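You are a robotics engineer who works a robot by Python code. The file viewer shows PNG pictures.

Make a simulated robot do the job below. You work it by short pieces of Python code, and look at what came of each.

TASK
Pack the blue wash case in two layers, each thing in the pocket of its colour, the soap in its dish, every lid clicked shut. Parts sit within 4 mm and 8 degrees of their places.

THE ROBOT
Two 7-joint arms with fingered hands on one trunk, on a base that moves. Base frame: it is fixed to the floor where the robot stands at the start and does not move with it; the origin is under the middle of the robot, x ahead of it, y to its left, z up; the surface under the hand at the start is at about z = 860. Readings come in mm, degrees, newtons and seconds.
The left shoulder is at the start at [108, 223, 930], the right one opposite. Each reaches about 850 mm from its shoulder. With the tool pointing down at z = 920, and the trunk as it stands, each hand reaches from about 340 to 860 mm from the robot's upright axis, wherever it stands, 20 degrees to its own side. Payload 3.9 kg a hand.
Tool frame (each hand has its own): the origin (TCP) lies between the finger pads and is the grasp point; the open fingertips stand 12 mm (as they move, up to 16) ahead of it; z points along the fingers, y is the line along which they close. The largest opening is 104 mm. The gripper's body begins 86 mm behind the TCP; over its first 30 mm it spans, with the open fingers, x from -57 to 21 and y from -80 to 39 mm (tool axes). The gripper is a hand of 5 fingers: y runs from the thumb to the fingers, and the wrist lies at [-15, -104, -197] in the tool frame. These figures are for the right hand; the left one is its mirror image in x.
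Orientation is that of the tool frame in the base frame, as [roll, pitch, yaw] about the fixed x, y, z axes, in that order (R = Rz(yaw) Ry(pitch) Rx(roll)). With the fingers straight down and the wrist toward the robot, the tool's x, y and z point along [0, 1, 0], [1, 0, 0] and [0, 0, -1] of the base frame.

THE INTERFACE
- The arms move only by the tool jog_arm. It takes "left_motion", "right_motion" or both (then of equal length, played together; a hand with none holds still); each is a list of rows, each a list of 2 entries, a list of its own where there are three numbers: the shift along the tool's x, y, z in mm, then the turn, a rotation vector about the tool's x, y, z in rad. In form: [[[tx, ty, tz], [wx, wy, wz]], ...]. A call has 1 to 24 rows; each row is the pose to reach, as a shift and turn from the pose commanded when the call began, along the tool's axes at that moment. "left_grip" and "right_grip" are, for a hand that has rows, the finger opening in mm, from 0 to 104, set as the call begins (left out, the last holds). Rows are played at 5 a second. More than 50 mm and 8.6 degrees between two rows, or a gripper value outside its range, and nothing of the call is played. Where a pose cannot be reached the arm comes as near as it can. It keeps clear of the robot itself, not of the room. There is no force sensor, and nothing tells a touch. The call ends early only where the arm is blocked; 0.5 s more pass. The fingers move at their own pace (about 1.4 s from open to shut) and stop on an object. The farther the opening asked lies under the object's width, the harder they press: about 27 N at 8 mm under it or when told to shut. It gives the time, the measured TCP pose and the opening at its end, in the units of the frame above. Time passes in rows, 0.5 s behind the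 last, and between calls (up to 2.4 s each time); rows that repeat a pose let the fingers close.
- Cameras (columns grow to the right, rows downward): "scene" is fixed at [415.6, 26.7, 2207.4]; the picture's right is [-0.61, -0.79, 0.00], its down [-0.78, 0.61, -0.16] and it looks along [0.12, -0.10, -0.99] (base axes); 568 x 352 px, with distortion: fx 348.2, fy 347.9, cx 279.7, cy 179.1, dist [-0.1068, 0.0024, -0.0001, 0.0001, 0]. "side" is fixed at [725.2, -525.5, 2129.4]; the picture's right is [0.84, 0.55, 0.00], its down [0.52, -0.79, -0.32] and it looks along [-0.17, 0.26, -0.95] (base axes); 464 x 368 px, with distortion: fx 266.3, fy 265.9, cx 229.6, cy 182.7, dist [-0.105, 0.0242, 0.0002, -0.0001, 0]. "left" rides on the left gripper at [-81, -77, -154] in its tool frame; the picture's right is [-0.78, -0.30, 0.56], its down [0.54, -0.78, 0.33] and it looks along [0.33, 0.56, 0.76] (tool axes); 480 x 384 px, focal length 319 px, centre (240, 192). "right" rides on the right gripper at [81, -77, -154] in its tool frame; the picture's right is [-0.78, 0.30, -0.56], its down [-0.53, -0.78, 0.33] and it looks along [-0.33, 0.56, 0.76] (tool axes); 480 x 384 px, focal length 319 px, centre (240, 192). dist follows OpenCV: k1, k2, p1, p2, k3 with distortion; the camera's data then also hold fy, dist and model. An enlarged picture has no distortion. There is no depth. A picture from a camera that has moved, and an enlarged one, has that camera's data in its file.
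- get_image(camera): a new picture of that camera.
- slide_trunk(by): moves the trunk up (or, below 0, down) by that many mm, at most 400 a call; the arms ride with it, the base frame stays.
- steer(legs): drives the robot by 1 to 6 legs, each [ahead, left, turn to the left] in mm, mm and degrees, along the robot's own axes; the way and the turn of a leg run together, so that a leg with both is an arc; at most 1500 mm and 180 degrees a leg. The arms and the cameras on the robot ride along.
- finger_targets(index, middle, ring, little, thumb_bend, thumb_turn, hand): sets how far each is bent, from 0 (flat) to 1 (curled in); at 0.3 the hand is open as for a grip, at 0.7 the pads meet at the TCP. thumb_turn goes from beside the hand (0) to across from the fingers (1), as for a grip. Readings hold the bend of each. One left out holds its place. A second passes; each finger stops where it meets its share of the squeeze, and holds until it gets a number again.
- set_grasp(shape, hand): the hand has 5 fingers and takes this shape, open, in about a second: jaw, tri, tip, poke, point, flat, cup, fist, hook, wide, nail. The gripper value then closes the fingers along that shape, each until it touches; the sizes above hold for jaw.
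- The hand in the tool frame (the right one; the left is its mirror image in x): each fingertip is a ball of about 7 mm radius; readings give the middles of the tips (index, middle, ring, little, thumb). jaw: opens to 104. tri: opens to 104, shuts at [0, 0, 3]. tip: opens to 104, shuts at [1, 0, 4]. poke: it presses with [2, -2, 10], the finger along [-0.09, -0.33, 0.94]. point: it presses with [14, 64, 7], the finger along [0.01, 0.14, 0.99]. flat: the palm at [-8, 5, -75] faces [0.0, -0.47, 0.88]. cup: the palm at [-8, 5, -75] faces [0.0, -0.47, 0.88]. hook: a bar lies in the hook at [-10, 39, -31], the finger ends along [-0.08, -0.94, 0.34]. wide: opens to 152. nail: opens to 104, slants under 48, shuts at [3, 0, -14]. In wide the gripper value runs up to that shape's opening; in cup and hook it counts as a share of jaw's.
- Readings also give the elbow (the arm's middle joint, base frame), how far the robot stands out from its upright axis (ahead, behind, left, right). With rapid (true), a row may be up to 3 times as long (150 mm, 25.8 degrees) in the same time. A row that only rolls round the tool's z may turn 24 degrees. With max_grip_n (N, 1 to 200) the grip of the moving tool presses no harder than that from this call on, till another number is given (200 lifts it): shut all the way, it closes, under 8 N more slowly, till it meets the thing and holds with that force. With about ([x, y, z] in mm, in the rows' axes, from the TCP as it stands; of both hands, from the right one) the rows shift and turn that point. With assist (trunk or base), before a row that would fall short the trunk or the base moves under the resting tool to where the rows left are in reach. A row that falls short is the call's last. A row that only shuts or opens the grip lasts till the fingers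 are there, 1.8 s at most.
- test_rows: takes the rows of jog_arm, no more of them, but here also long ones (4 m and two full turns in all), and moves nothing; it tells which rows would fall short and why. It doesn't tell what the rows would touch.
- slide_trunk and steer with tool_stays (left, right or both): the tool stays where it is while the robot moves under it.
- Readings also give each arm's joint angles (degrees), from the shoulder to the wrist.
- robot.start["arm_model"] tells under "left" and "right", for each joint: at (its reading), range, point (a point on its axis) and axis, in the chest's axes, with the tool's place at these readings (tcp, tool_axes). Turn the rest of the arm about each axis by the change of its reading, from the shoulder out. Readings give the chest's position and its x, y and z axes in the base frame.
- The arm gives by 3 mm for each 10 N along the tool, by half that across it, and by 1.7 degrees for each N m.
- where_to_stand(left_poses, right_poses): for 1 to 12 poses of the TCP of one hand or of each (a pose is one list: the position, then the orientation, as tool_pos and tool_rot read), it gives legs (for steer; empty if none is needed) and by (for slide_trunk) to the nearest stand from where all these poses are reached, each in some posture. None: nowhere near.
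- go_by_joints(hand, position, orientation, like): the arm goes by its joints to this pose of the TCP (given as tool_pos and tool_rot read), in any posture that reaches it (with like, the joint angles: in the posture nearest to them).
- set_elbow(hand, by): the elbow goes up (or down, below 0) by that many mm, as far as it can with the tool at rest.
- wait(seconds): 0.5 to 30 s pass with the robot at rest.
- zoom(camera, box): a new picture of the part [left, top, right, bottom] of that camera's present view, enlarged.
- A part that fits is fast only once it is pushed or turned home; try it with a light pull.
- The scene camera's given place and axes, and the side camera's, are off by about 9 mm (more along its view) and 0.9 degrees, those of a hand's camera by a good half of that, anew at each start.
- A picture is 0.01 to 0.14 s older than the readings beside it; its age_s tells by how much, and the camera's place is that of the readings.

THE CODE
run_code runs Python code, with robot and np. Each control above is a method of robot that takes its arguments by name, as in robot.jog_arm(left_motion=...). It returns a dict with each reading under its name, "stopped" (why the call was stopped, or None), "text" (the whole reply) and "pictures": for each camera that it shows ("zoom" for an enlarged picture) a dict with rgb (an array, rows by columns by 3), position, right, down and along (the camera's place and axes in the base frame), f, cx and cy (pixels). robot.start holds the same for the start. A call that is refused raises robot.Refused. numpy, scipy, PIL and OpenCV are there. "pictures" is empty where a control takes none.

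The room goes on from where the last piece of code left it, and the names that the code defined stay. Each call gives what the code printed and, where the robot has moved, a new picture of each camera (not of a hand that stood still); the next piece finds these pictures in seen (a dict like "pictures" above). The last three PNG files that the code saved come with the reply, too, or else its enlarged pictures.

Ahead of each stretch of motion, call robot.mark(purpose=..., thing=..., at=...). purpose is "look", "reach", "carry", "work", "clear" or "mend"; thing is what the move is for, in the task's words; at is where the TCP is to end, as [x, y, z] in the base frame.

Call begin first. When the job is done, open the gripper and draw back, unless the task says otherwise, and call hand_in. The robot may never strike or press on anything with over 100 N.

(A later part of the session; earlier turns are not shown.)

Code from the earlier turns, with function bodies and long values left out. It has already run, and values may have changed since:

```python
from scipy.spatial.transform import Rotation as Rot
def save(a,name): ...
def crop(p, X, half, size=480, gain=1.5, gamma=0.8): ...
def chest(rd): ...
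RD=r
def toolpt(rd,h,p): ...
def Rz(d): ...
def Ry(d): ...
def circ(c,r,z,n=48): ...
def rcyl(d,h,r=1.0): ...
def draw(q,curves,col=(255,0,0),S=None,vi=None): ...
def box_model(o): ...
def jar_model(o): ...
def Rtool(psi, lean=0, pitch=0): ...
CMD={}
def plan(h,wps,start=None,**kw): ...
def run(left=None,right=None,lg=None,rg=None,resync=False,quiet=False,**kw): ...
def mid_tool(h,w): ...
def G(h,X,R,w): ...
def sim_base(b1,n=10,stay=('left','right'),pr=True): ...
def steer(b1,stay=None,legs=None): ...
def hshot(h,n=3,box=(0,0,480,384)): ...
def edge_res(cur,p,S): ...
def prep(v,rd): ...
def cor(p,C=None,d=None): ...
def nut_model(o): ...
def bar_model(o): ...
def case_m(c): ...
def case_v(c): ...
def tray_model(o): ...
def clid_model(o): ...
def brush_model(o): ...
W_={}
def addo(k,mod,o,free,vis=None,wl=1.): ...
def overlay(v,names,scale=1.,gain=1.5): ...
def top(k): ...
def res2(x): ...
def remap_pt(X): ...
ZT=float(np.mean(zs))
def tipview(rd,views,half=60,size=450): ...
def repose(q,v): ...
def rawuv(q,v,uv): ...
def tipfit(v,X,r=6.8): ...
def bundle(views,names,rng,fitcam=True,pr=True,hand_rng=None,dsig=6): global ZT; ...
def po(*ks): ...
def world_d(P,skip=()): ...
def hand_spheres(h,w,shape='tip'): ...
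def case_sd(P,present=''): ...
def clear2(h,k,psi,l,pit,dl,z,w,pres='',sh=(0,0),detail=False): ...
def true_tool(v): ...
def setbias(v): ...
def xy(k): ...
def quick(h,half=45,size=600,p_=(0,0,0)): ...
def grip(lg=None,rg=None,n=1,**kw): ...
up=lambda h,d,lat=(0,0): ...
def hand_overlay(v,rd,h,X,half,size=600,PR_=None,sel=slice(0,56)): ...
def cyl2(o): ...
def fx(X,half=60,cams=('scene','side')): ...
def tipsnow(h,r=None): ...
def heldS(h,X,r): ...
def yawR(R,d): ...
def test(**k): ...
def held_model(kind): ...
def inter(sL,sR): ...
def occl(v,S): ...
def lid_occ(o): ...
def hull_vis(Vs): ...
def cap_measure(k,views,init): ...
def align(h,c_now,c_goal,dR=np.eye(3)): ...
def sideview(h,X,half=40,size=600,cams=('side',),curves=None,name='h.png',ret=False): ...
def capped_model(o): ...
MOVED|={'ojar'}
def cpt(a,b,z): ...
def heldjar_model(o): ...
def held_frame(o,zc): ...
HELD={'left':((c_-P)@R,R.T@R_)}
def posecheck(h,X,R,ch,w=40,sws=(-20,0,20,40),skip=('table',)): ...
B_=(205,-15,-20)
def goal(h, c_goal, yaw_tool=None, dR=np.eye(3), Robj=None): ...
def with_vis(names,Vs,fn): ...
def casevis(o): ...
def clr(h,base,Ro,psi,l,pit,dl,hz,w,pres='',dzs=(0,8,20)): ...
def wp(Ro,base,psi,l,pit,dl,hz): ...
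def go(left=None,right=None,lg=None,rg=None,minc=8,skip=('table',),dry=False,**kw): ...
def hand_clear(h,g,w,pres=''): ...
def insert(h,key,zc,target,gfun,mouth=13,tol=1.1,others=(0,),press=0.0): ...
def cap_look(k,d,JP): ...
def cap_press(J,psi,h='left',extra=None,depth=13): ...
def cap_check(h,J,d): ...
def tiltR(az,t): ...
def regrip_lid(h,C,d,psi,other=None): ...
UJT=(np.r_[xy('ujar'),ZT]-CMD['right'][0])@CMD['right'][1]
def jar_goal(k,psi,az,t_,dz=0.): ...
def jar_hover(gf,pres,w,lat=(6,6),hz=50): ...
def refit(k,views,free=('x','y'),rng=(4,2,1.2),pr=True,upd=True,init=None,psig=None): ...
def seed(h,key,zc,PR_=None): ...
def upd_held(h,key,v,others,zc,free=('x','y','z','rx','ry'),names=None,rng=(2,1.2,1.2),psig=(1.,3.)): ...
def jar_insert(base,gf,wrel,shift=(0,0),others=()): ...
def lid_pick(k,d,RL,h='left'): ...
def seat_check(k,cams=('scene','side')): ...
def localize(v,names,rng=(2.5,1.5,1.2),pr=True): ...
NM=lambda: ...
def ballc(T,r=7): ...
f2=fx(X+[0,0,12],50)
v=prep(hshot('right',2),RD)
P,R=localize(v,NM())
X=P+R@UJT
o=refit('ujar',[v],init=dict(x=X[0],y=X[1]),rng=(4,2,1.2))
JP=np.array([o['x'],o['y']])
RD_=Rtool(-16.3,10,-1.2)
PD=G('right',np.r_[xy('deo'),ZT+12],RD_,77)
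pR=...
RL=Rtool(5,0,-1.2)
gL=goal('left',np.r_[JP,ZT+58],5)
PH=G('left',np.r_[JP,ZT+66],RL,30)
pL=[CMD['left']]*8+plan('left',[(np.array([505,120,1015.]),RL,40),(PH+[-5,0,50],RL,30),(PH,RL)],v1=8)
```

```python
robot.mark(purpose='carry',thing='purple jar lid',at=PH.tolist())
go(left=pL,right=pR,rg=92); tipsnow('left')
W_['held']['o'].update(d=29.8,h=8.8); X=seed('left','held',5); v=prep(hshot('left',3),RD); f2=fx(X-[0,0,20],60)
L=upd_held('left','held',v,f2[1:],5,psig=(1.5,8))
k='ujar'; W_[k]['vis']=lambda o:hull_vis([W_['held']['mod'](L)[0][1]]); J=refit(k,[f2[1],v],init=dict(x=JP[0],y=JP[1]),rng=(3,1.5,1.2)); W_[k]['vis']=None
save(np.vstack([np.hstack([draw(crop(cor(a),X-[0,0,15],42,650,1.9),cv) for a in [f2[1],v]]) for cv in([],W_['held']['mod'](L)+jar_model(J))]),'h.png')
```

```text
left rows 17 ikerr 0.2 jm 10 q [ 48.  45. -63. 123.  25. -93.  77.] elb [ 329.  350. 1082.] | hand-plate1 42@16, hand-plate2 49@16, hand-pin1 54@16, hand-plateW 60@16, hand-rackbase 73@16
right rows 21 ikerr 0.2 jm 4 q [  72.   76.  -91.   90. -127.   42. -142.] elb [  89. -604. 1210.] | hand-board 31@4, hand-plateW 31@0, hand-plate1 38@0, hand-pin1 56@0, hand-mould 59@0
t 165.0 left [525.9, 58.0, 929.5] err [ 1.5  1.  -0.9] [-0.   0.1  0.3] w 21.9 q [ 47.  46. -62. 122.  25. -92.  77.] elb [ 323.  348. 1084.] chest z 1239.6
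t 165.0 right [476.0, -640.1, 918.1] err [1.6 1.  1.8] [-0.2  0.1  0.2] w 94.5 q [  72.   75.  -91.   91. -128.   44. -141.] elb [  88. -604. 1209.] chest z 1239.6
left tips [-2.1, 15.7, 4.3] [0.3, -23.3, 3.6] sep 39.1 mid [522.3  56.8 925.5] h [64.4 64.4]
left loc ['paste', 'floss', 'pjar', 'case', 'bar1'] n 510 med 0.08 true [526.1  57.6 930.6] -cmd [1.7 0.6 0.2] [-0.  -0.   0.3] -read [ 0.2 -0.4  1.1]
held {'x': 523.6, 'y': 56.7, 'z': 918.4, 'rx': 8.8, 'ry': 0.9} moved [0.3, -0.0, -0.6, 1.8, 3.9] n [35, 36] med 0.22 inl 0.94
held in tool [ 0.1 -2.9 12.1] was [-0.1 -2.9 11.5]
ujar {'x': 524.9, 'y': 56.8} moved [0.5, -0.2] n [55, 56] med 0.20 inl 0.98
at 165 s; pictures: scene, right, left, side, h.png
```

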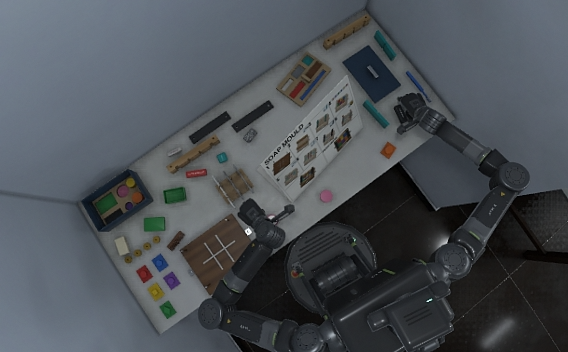

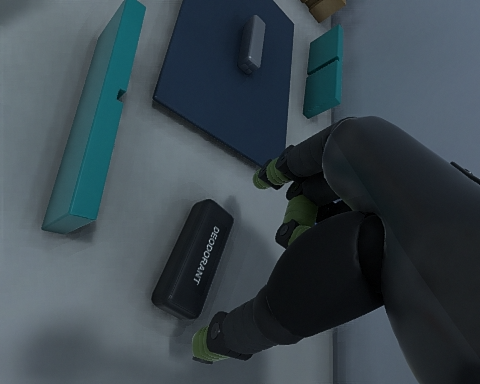

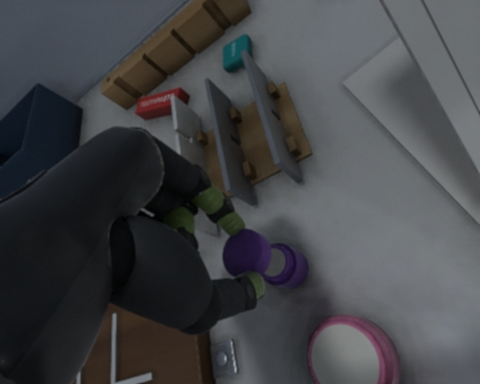

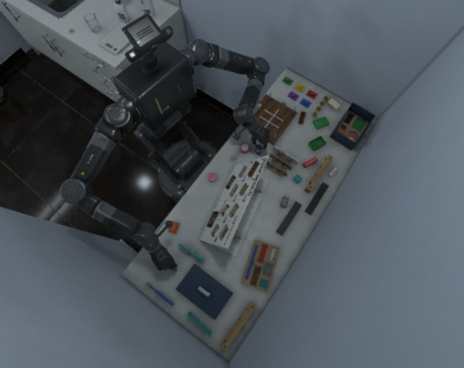

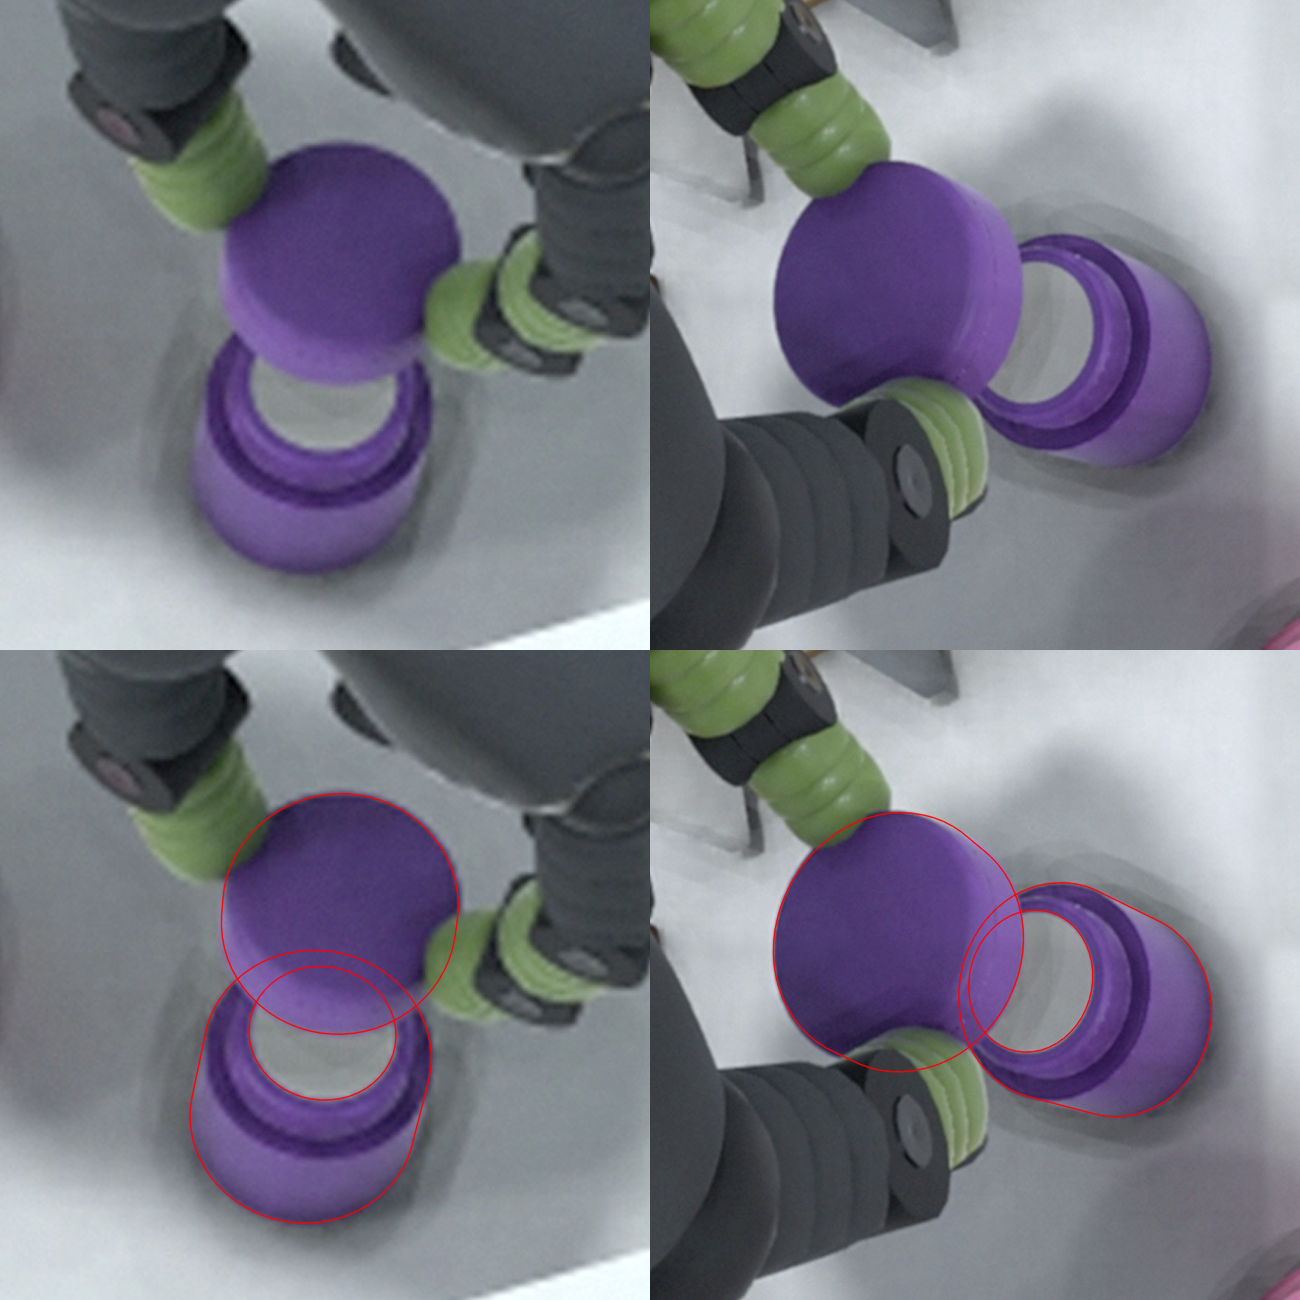

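```python
def lid2(o):
    R=Rot.from_rotvec([o['rx'],o['ry'],0],degrees=True).as_matrix(); T=lambda V:(V-[0,0,5])@R.T+[o['x'],o['y'],o['z']+5]
    return [('hull',T(rcyl(o['d'],o['h'],o.get('r',1.2)))),('loop',T(circ((0,0),o['d']/2-o.get('r',1.2)*.5,o['h']-o.get('r',1.2)*.15)))]
addo('l2',lid2,dict(L,r=1.2),'x y z')
ims=[]
for rx in(-8,0,8):
    o=refit('l2',[f2[1],v],free=('x','y','z','h','d','ry'),init=dict(rx=rx,ry=0,h=9.5),rng=(1.5,1,1),upd=False)
    ims.append(np.vstack([draw(crop(cor(a),X+[0,0,5],22,500,2.3),lid2(o)) for a in [f2[1],v]]))
o=refit('l2',[f2[1],v],free=('x','y','z','h','d','ry','rx'),init=dict(rx=0,ry=0,h=9.5),rng=(1.5,1,1),upd=False)
save(np.hstack(ims),'h.png')
```

```text
l2 {'x': 523.4, 'y': 56.8, 'z': 918.1, 'h': 9.9, 'd': 31.3, 'ry': -1.6} moved [-0.1, 0.1, -0.3, 0.4, 1.5, -1.6] n [66, 59] med 0.20 inl 0.81
l2 {'x': 523.7, 'y': 57.0, 'z': 917.2, 'h': 10.7, 'd': 30.1, 'ry': 2.0} moved [0.1, 0.4, -1.2, 1.2, 0.3, 2.0] n [64, 62] med 0.11 inl 0.87
l2 {'x': 523.6, 'y': 56.9, 'z': 918.4, 'h': 8.3, 'd': 30.5, 'ry': -0.5} moved [-0.0, 0.2, 0.0, -1.2, 0.7, -0.5] n [65, 63] med 0.12 inl 0.88
l2 {'x': 523.6, 'y': 57.0, 'z': 917.3, 'h': 10.5, 'd': 30.1, 'ry': 2.4, 'rx': 0.6} moved [0.1, 0.3, -1.0, 1.0, 0.3, 2.4, 0.6] n [64, 62] med 0.11 inl 0.87
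at 165 s; pictures: h.png
```

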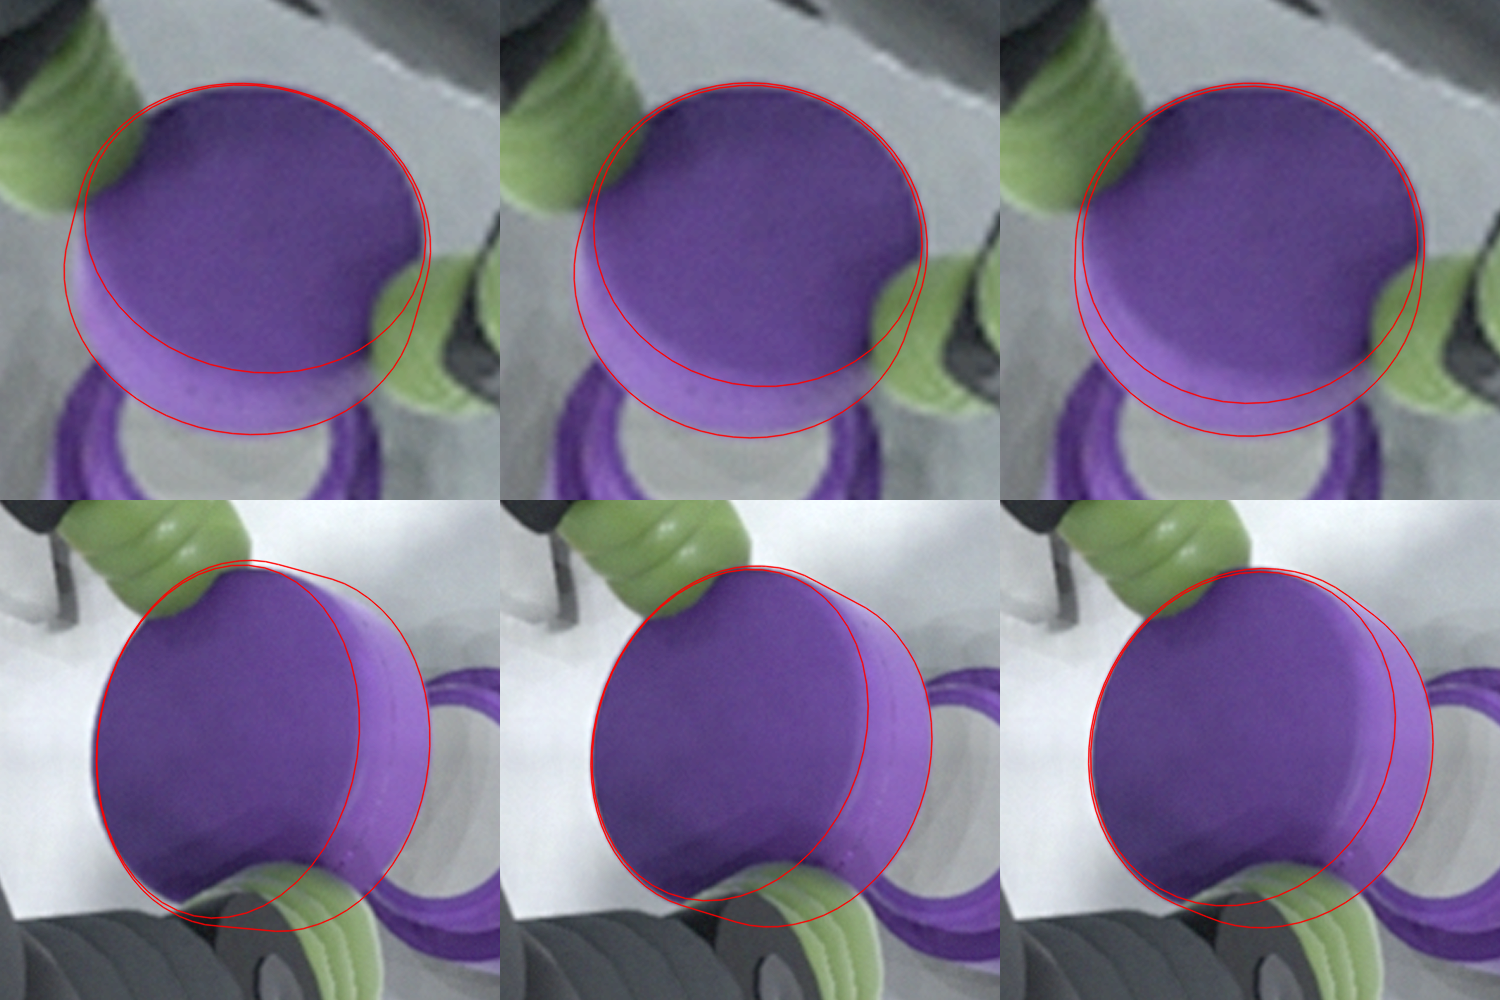

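```python
P,R=CMD['left']; HELD['left']=((np.array([523.6,57.0,917.3])-P)@R,R.T@Ry(1.0)); W_['held']['o'].update(h=10.2,d=30)
vr=prep(hshot('right',3),RD); localize(vr,NM()); setbias(vr); od=refit('deo',[vr]+fx(np.r_[xy('deo'),ZT+10],70),free=('x','y','yaw'))
RD_=Rtool(od['yaw'],10,-1.2); print(mid_tool('right',77))
PD=G('right',np.r_[xy('deo'),ZT+12],RD_,77)
tgt=np.array([J['x'],J['y'],ZT+22]); g=goal('left',tgt,5); print(g[0],CMD['left'][0])
pl=plan('left',[(g[0]+[0,0,19],g[1],8),(g[0]+[0,0,9],g[1])],v0=8,v1=4,acc=4,vmax=12)
pr_=plan('right',[(PD,RD_)],v0=10,v1=4,acc=4)
run(left=pl,right=pr_); tipsnow('left'); tipsnow('right')
X=seed('left','held',5); v=prep(hshot('left',2),RD); f2=fx(X,50); L=upd_held('left','held',v,f2[1:],5,free=('x','y','z'))
off=held_frame(L,5)[0]-tgt; print('off',off)
vr=prep(hshot('right',2),RD); P,R=localize(vr,NM()); T=P+np.array(RD['right_fingertips'])[[0,4]]@R.T; print((T-np.r_[xy('deo'),ZT])@Rz(od['yaw']))
save(np.hstack([draw(crop(cor(a),X,40,550,1.9),W_['held']['mod'](L)+jar_model(J)) for a in [f2[1],v]]+[draw(crop(cor(vr),np.r_[xy('deo'),ZT+10],70,550,2.2),box_model(od)+ballc(T))]),'h.png')
```

```text
right loc ['deo', 'clid'] n 349 med 0.12 true [ 476.  -641.2  917.1] -cmd [ 1.6 -0.1  0.8] [-0.1  0.2  0.2] -read [-0.  -1.1 -1. ]
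deo {'x': 474.3, 'y': -641.3, 'yaw': -16.4} moved [-0.0, 0.3, -0.1] n [105, 87, 12] med 0.21 inl 0.89
[0.  0.  3.3]
[527.3  57.4 896.4] [526.1  57.6 930.6]
t 166.4 left [528.5, 57.4, 905.1] err [ 1.2  0.  -0.3] [-0.   0.4 -0.2] w 21.9 q [ 45.  46. -65. 120.  21. -88.  78.] elb [ 320.  352. 1080.] chest z 1241.1
t 166.4 right [475.0, -640.9, 875.8] err [ 0.6 -0.2 -0.5] [ 0.3 -0.3 -0.2] w 94.5 q [  68.   73.  -92.   87. -132.   38. -136.] elb [  99. -602. 1198.] chest z 1241.1
left tips [-2.1, 15.7, 4.3] [-1.0, -23.3, 3.1] sep 39.0 mid [525.   55.5 901.3] h [40.2 40.2]
right tips [-0.2, 52.2, 4.0] [0.5, -54.0, 2.2] sep 106.2 mid [ 474.1 -641.   872.7] h [12.1 11.2]
left loc ['paste', 'floss', 'balm', 'pjar', 'case', 'bar1'] n 517 med 0.19 true [527.2  57.7 905.5] -cmd [-0.   0.4  0.1] [ 0.1  0.4 -0.3] -read [-1.3  0.3  0.4]
held {'x': 524.8, 'y': 56.6, 'z': 892.3} moved [-0.0, -0.6, 0.1] n [33, 32] med 0.11 inl 0.88
held in tool [-0.9 -2.9 13.1] was [-0.3 -2.9 13.2]
off [-0.1 -0.2  9.3]
right loc ['deo', 'clid'] n 262 med 0.10 true [ 475.2 -641.3  876. ] -cmd [ 0.9 -0.6 -0.3] [ 0.5 -0.2 -0.1] -read [ 0.2 -0.4  0.2]
[[ 53.2  -0.7  12.2]
 [-53.    0.5  11.6]]
at 166 s; pictures: scene, right, left, side, h.png
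```

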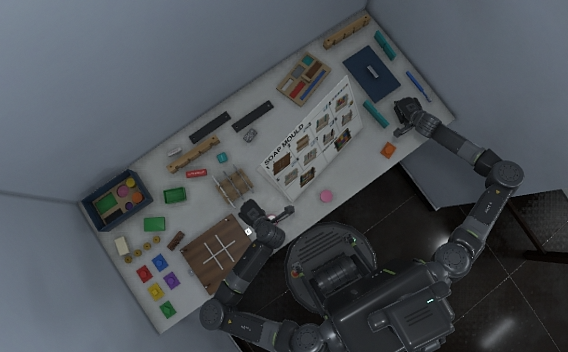

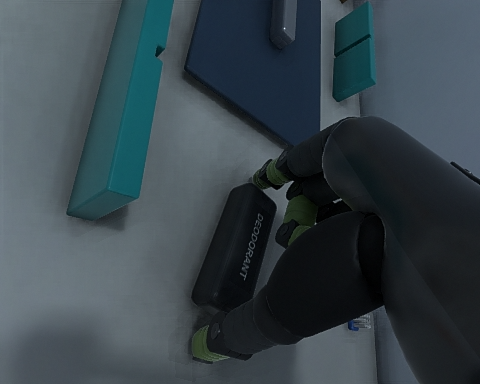

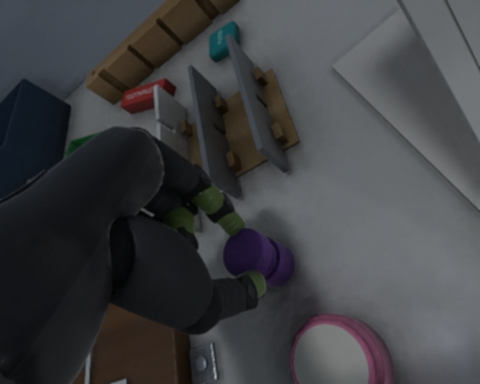

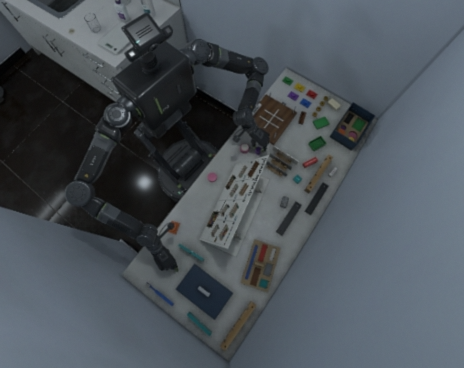

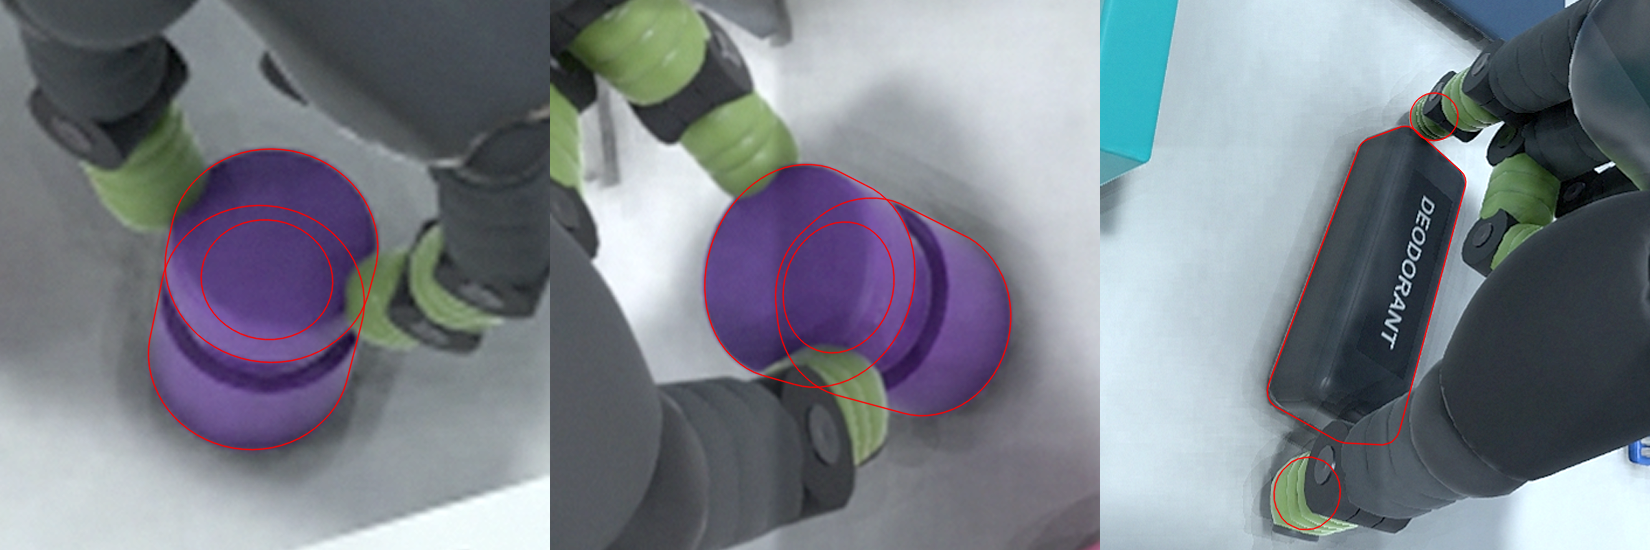

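```python
setbias(vr); HELD['right']=((np.r_[xy('deo'),ZT]-CMD['right'][0])@CMD['right'][1],CMD['right'][1].T@Rz(od['yaw'])); MOVED.add('deo')
g=goal('left',tgt,5); robot.mark(purpose='work',thing='purple jar lid',at=g[0].tolist())
run(left=[(g[0]+[0,0,z_],g[1]) for z_ in(7,4.5,2,-.5,-3,-5)],right=[CMD['right']],rg=59); tipsnow('left'); tipsnow('right')
o=cap_check('left',J,30)
```

```text
t 168.0 left [526.8, 57.2, 893.8] err [-0.5 -0.8  2.5] [-0.2 -0.2 -0.2] w 23.0 q [ 44.  46. -65. 119.  19. -86.  78.] elb [ 315.  350. 1074.] chest z 1242.8
t 168.0 right [474.7, -640.5, 875.9] err [-0.5  0.8 -0.1] [-0.2 -0.2 -0.1] w 79.4 q [  68.   73.  -92.   87. -133.   38. -136.] elb [  99. -602. 1198.] chest z 1242.8
left tips [-0.7, 16.5, 3.5] [-1.0, -23.3, 3.1] sep 39.8 mid [523.6  56.1 890.4] h [29.9 28.7]
right tips [-0.4, 43.6, 5.8] [0.1, -44.5, 4.0] sep 88.1 mid [ 474.1 -641.3  871.1] h [10.3  9.7]
capd {'x': 525.2, 'y': 56.4, 'H': 31.6} moved [0.3, -0.5, -0.4] n [44, 48] med 0.15 inl 0.84
at 168 s; pictures: scene, right, left, side, h.png
```

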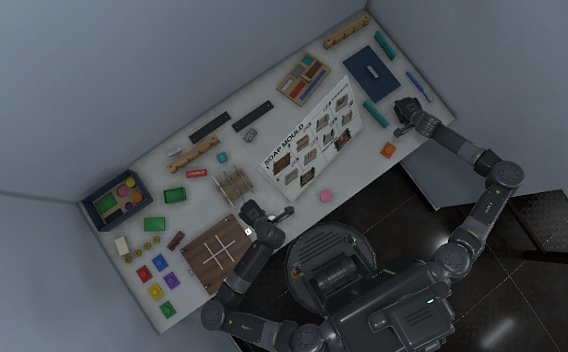

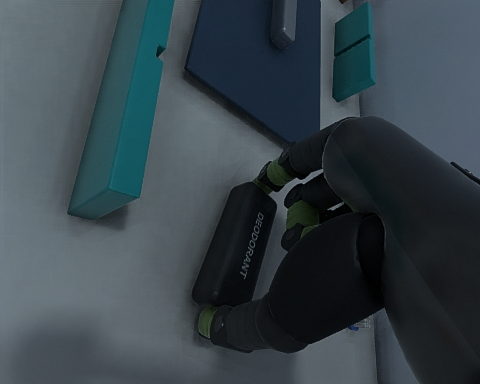

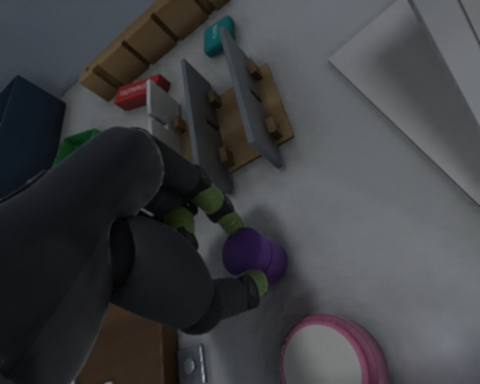

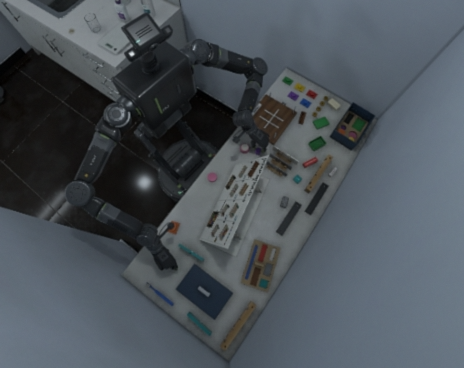

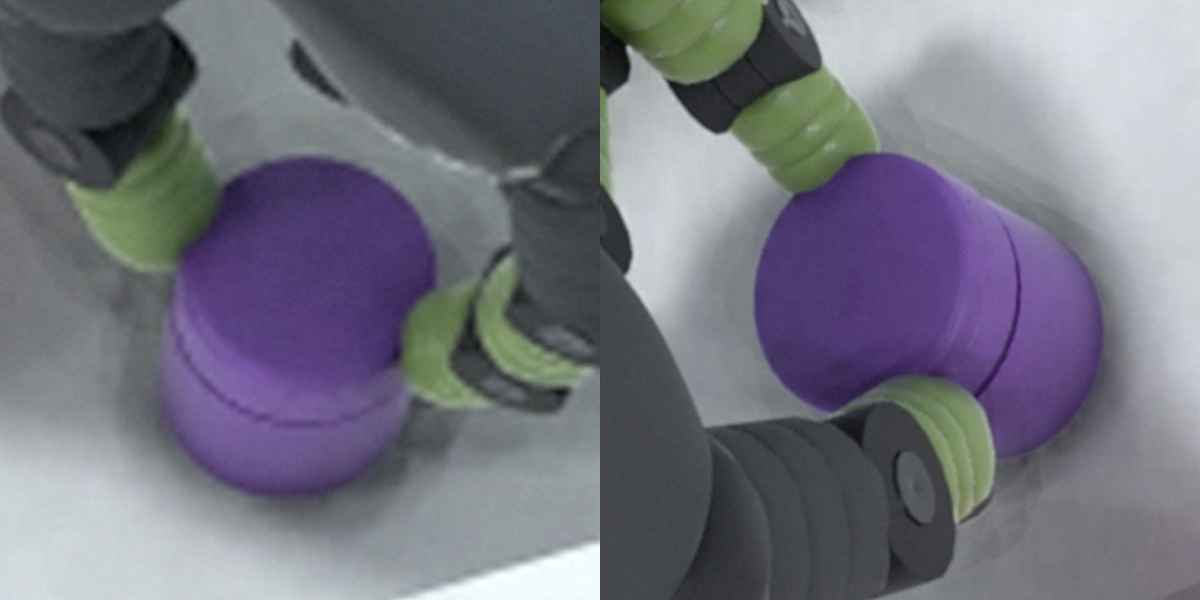

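```python
before=[draw(crop(cor(a),[J['x'],J['y'],ZT+22],24,500,1.9),[]) for a in sideview('left',[J['x'],J['y'],ZT+22],30,600)]
run(left=[(g[0]+[0,0,z_],g[1]) for z_ in(-6,-8,-10.5,-13)],lg=12,max_grip_n=20); tipsnow('left')
vs=sideview('left',[J['x'],J['y'],ZT+22],30,600); o=refit('capd',vs,free=('x','y','H'),rng=(2,1.2))
save(np.vstack([np.hstack(before),np.hstack([crop(cor(a),[J['x'],J['y'],ZT+22],24,500,1.9)['rgb'] for a in vs])]),'h.png')
```

```text
t 169.1 left [526.6, 57.1, 889.5] err [-0.7 -0.9  6.2] [-0.3 -0.3 -0.3] w 23.2 q [ 43.  46. -65. 119.  18. -85.  78.] elb [ 310.  349. 1073.] chest z 1242.3
left tips [-2.2, 15.4, 5.1] [0.7, -21.5, 3.0] sep 37.1 mid [523.8  56.1 885.3] h [24.  24.5]
capd {'x': 524.5, 'y': 56.1, 'H': 31.7} moved [-0.7, -0.2, 0.1] n [41, 48] med 0.16 inl 0.89
at 169 s; pictures: scene, left, side, h.png
```

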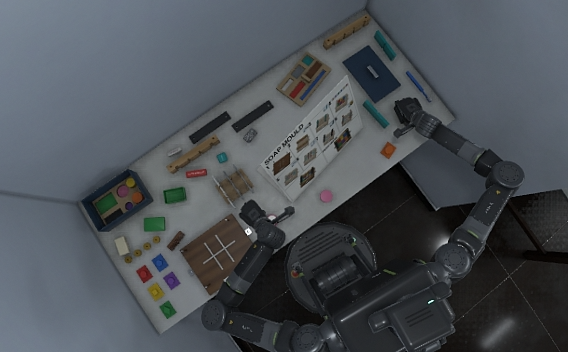

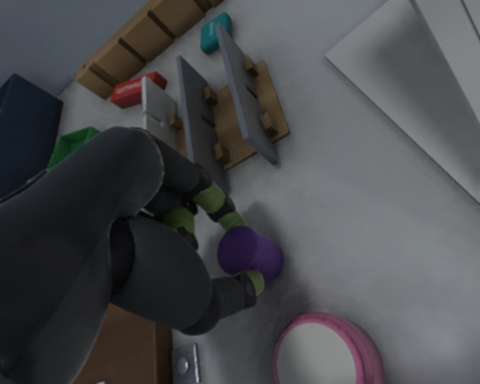

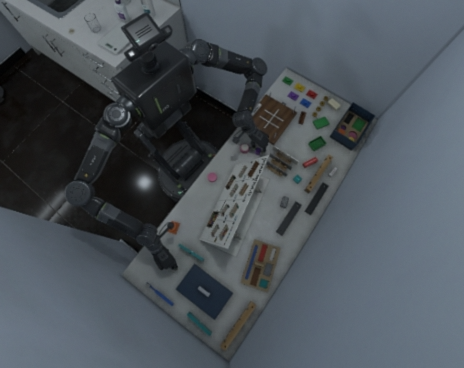

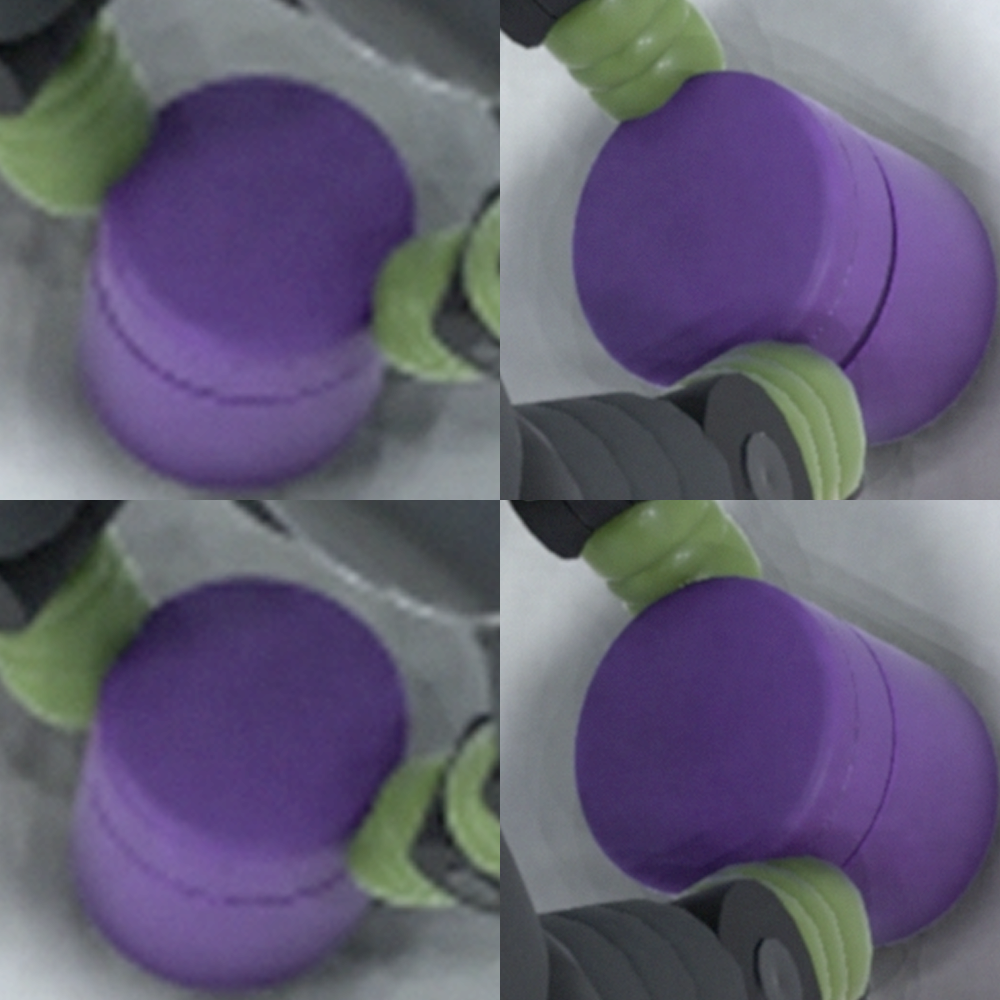

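```python
robot.mark(purpose='reach',thing='purple jar',at=[524.5,56.1,ZT+31])
regrip_lid('left',np.array([o['x'],o['y']]),30,5); tipsnow('left')
```

```text
left loc ['dish', 'paste', 'floss', 'balm', 'pjar', 'case', 'bar1'] n 518 med 0.19 true [524.8  56.1 892.3] -cmd [ 0.3 -0.  -0.1] [-0.1 -0.3 -0.3] -read [ 0.1 -0.3  0.6]
capd {'x': 524.9, 'y': 55.9, 'H': 31.4} moved [0.3, -0.2, -0.2] n [56, 53] med 0.10 inl 0.99
mid off [ 0.   0.2 -0.1]
left tips [-0.3, 24.6, 3.9] [0.5, -26.1, 2.8] sep 50.7 mid [524.   56.4 888.3] h [27.3 27.2]
at 172 s; pictures: scene, left, side, h.png
```

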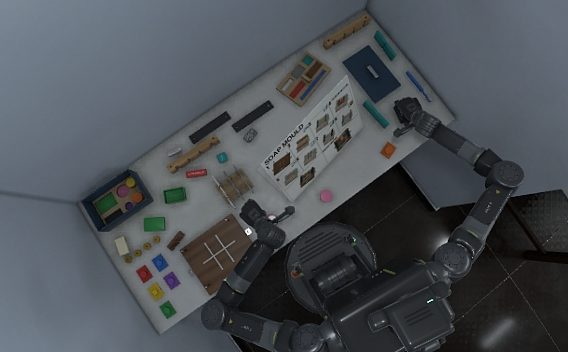

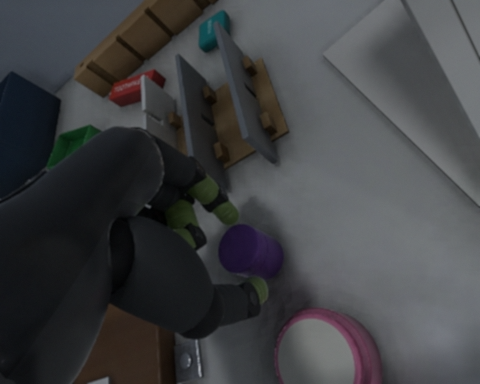

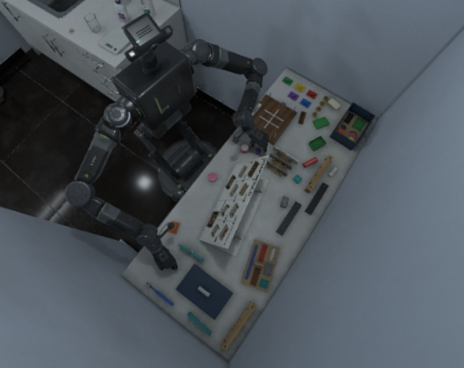

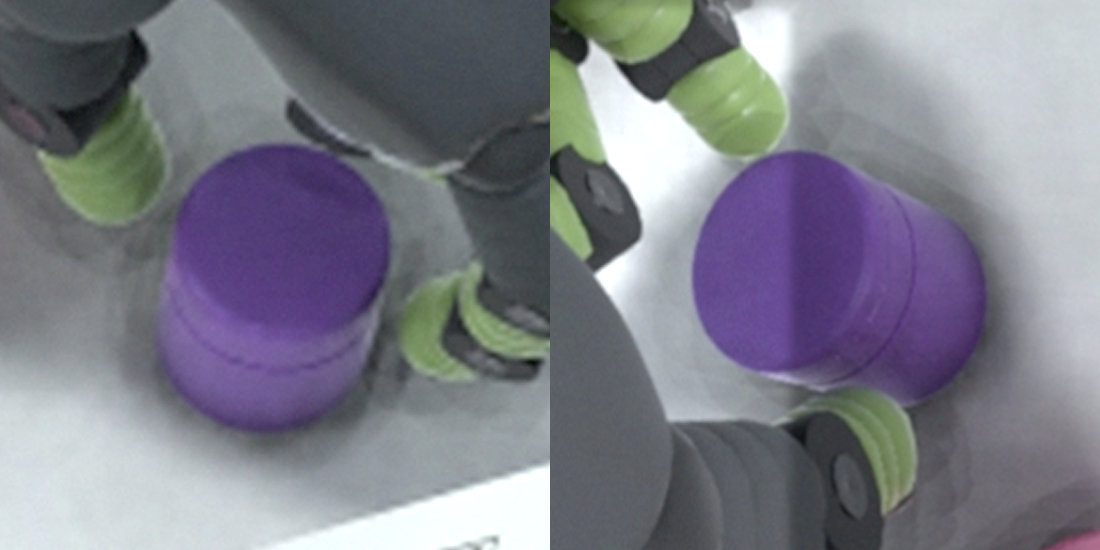

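```python
grip(lg=13,max_grip_n=13); tipsnow('left')
robot.mark(purpose='carry',thing='purple jar',at=[590,310,1030])
run(left=plan('left',[up('left',35)],v0=4,v1=10,acc=4,vmax=14),right=plan('right',[up('right',35)],v0=4,v1=10,acc=4,vmax=14)); tipsnow('left'); tipsnow('right')
X=seed('left','hj',28); v=prep(hshot('left',2),RD); f2=fx(X+[0,0,15],45)
o=upd_held('left','hj',v,f2[1:],28)
vr=quick('right',60)
save(np.hstack([draw(crop(cor(a),X+[0,0,15],40,550,2),heldjar_model(o)) for a in f2[1:]+[v]]+[crop(cor(vr),toolpt(RD,'right',[0,0,0]),60,550,2.2)['rgb']]),'h.png')
```

```text
t 172.7 left [524.6, 56.3, 891.5] err [-0.2  0.2 -0.8] [-0.1  0.1  0.1] w 27.6 q [ 43.  46. -65. 119.  20. -87.  78.] elb [ 312.  349. 1071.] chest z 1242.7
left tips [-1.1, 18.8, 4.1] [0.7, -18.6, 1.6] sep 37.5 mid [524.8  56.1 888.7] h [26.8 28.4]
t 174.2 left [524.7, 55.3, 926.9] err [-0.1 -0.8 -0.4] [-0.1  0.1  0.1] w 27.4 q [ 46.  46. -62. 122.  24. -91.  76.] elb [ 321.  349. 1082.] chest z 1242.7
t 174.2 right [474.0, -641.5, 909.5] err [-1.2 -0.2 -1.5] [-0.2 -0.2 -0.2] w 79.1 q [  71.   75.  -90.   90. -129.   42. -140.] elb [  89. -607. 1210.] chest z 1242.7
left tips [-1.1, 18.8, 4.1] [-1.6, -18.4, 2.0] sep 37.3 mid [525.1  54.  923.9] h [62.2 63.4]
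right tips [-0.4, 43.6, 5.8] [1.1, -43.7, 3.0] sep 87.4 mid [ 473.9 -641.9  905.1] h [43.9 44.2]
left loc ['paste', 'floss', 'pjar', 'case', 'bar1'] n 532 med 0.11 true [524.6  56.  926.9] -cmd [-0.2 -0.1 -0.4] [-0.1  0.   0.1] -read [-0.1  0.7 -0. ]
hj {'x': 525.2, 'y': 55.9, 'z': 897.2, 'rx': -0.2, 'ry': 0.2} moved [0.5, 0.1, 1.6, -0.1, 0.2] n [45, 50] med 0.09 inl 0.97
held in tool [-0.1 -0.3 29.6] was [-0.1 -0.7 31.2]
at 174 s; pictures: scene, right, left, side, h.png
```

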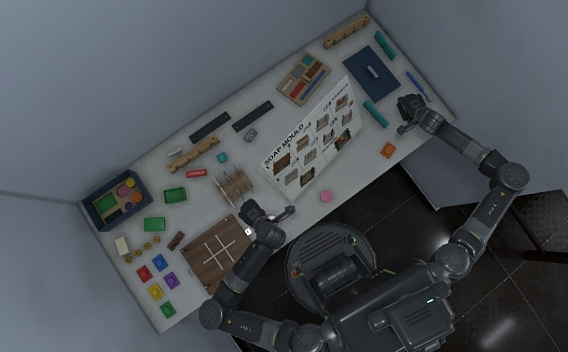

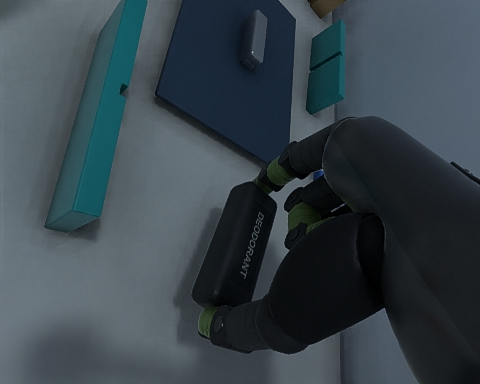

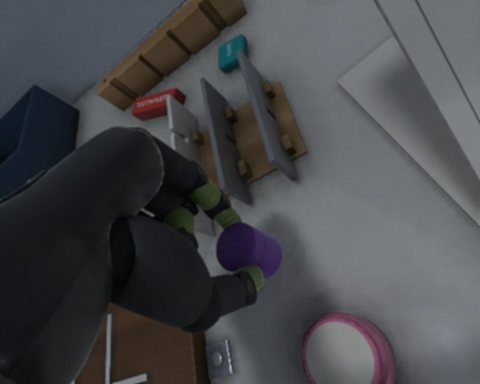

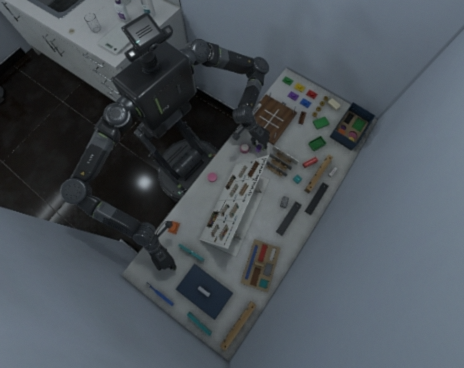

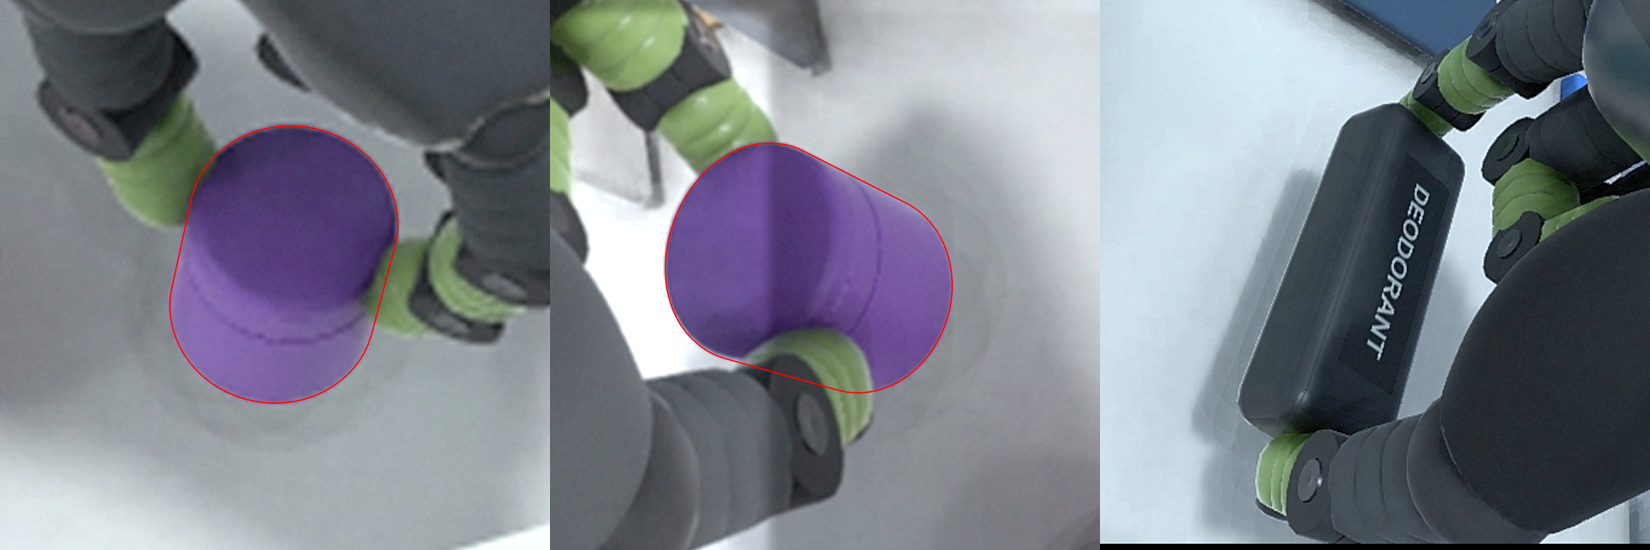

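```python
pL=plan('left',[up('left',75,(-5,5))+(30,),(np.array([540,200,1030.]),Rtool(25,0,-1.2),60),(np.array([590,310,1030.]),Rtool(40,0,-1.2))],v0=10)
pR=plan('right',[up('right',50)+(30,),(np.array([435,-660,1005.]),Rtool(-25,10,-1.2))],v0=10)
go(left=pL,right=pR)
out,ch=sim_base(B_,stay=())
for psi in(40,48,56):
  for az in(0,30):
    for t_ in(4,6,8):
        base,gf=jar_goal('u',psi,az,t_); print(psi,az,t_,end=' '); hand_clear('left',gf(),37,'yo')
```

```text
left rows 11 ikerr 0.1 jm 14 q [ 50.  70. -45. 109.  42. -94.  77.] elb [ 263.  437. 1172.] | hand-plate1 41@0, hand-plate2 48@0, hand-pin1 55@0, hand-plateW 60@0, hand-rackbase 72@0
right rows 6 ikerr 0.2 jm 29 q [  79.   84.  -85.  100. -124.   58. -140.] elb [  44. -614. 1233.] | hand-teal1 68@0, hand-tileO 104@0, hand-wallR 121@5, arm-wallR 128@5, hand-board 155@0
t 177.3 left [589.4, 309.4, 1030.8] err [-0.6 -0.6  0.8] [0.  0.3 0.2] w 27.4 q [ 52.  69. -46. 109.  42. -94.  77.] elb [ 266.  437. 1172.] chest z 1240.7
t 177.3 right [434.6, -657.7, 1006.0] err [-0.4  2.3  1. ] [-0.2  0.   0.2] w 78.4 q [  78.   84.  -84.  100. -124.   58. -140.] elb [  45. -610. 1232.] chest z 1240.7
left q [ 52.  69. -46. 109.  42. -94.  77.] err 0.0 jm 20 (np.float64(85.31677029509747), 'hand-pin3') [ 796.  245. 1035.]
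right q [  78.   84.  -84.  100. -124.   58. -140.] err 0.0 jm 31 (np.float64(108.38507842960527), 'hand-wallR') [ 456. -674. 1009.]
40 0 4 clear [ 9.4 22.5 45.   5.8 -2.  -0.7] 1.7
40 0 6 clear [ 9.2 22.  44.2  6.8 -0.3  2.1] 4.7
40 0 8 clear [ 8.9 21.4 43.4  7.7  1.4  5.1] 7.7
40 30 4 clear [ 9.  22.  44.5  5.5 -2.5 -0.4] 0.3
40 30 6 clear [ 8.6 21.2 43.5  6.4 -1.   2.4] 2.7
40 30 8 clear [ 8.1 20.4 42.4  7.3  0.6  5.2] 5.1
48 0 4 clear [ 9.6 22.7 45.2  8.3  1.7  2. ] -0.8
48 0 6 clear [ 9.4 22.3 44.6  7.9  3.4  5. ] 2.1
48 0 8 clear [ 9.3 21.8 43.9  7.4  5.1  8. ] 5.1
48 30 4 clear [ 9.1 22.1 44.6  8.1  1.2  2.1] -2.2
48 30 6 clear [ 8.7 21.3 43.6  8.9  2.7  5.1] 0.1
48 30 8 clear [ 8.2 20.6 42.5  9.3  4.3  8. ] 2.4
56 0 4 clear [ 9.8 22.9 45.5  4.9  5.8  5.9] -2.0
56 0 6 clear [ 9.7 22.7 45.   4.5  7.5  8.9] 0.5
56 0 8 clear [ 9.6 22.3 44.4  4.1  9.2 11.9] 3.3
56 30 4 clear [ 9.2 22.2 44.7  5.9  5.4  5.8] -3.1
56 30 6 clear [ 8.8 21.5 43.8  5.9  6.9  8.8] -1.4
56 30 8 clear [ 8.4 20.8 42.8  6.   8.5 11.7] 0.7
at 177 s; pictures: scene, right, left, side
```

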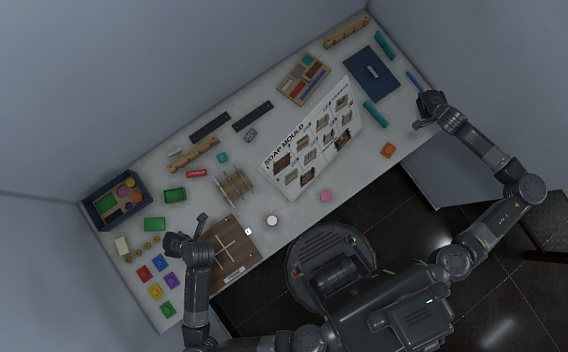

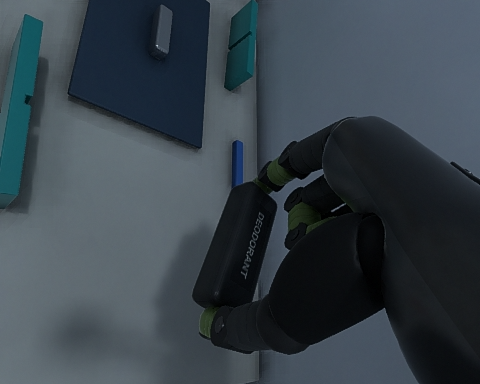

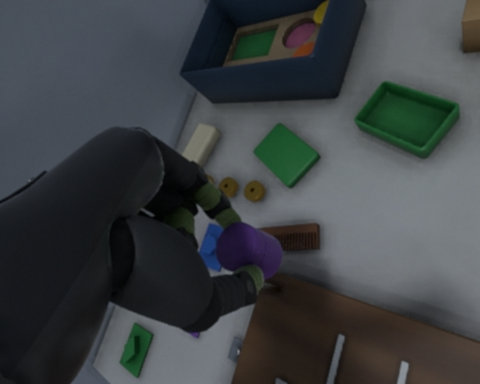

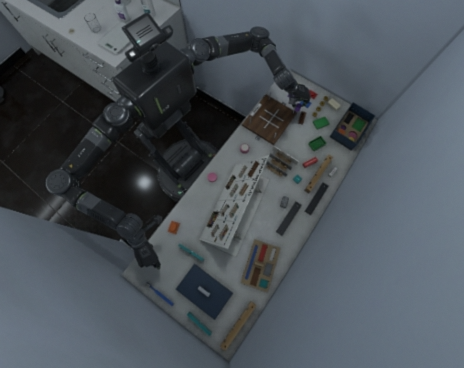

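```python
steer(B_)
import io,contextlib
res=[]
for psi in(42,45,48,51,54):
  for az in(-45,-30,-15,0,15):
    for t_ in(8,9.5):
        base,gf=jar_goal('u',psi,az,t_)
        with contextlib.redirect_stdout(io.StringIO()): c=hand_clear('left',gf(),37,'yo')
        res.append((round(c,1),psi,az,t_))
res.sort(reverse=True); print(res[:10]); print([r for r in res if r[3]==8][:4])
_,psi,az,t_=res[0]; base,gf=jar_goal('u',psi,az,t_); g=gf(); hand_clear('left',g,37,'yo')
go(left=plan('left',[(g[0]+[-4,6,115],g[1],40),(g[0]+[6,6,50],g[1]),g],v1=8),minc=0,dry=True)
```

```text
base [204.3, -19.8, -19.6] stopped None chest [181.8, -6.4, 1240.9] out [516.0, 330.0, 599.0, 606.0] L [795.8, 247.5, 1028.8] R [457.1, -672.4, 1006.0]
[(np.float64(6.1), 48, 15, 9.5), (np.float64(5.6), 48, 0, 9.5), (np.float64(5.4), 51, 15, 9.5), (np.float64(5.0), 45, 0, 9.5), (np.float64(4.9), 48, 0, 8), (np.float64(4.8), 45, 15, 9.5), (np.float64(4.6), 45, -15, 9.5), (np.float64(4.5), 48, -15, 8), (np.float64(4.3), 54, 15, 9.5), (np.float64(4.3), 51, 0, 8)]
[(np.float64(4.9), 48, 0, 8), (np.float64(4.5), 48, -15, 8), (np.float64(4.3), 51, 0, 8), (np.float64(4.1), 48, 15, 8)]
clear [ 8.4 20.6 42.3  8.2  6.2 10.7] 6.1
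left rows 10 ikerr 0.1 jm 21 q [ 45.  68. -48.  66.  46. -71.  63.] elb [ 497.  433. 1151.] | hand-caseN 6@9, hand-caseR 50@9, hand-caseF 53@9, hand-caseL 69@9, hand-wallB 74@6
NOT RUN []
at 179 s; pictures: scene, right, left, side
```

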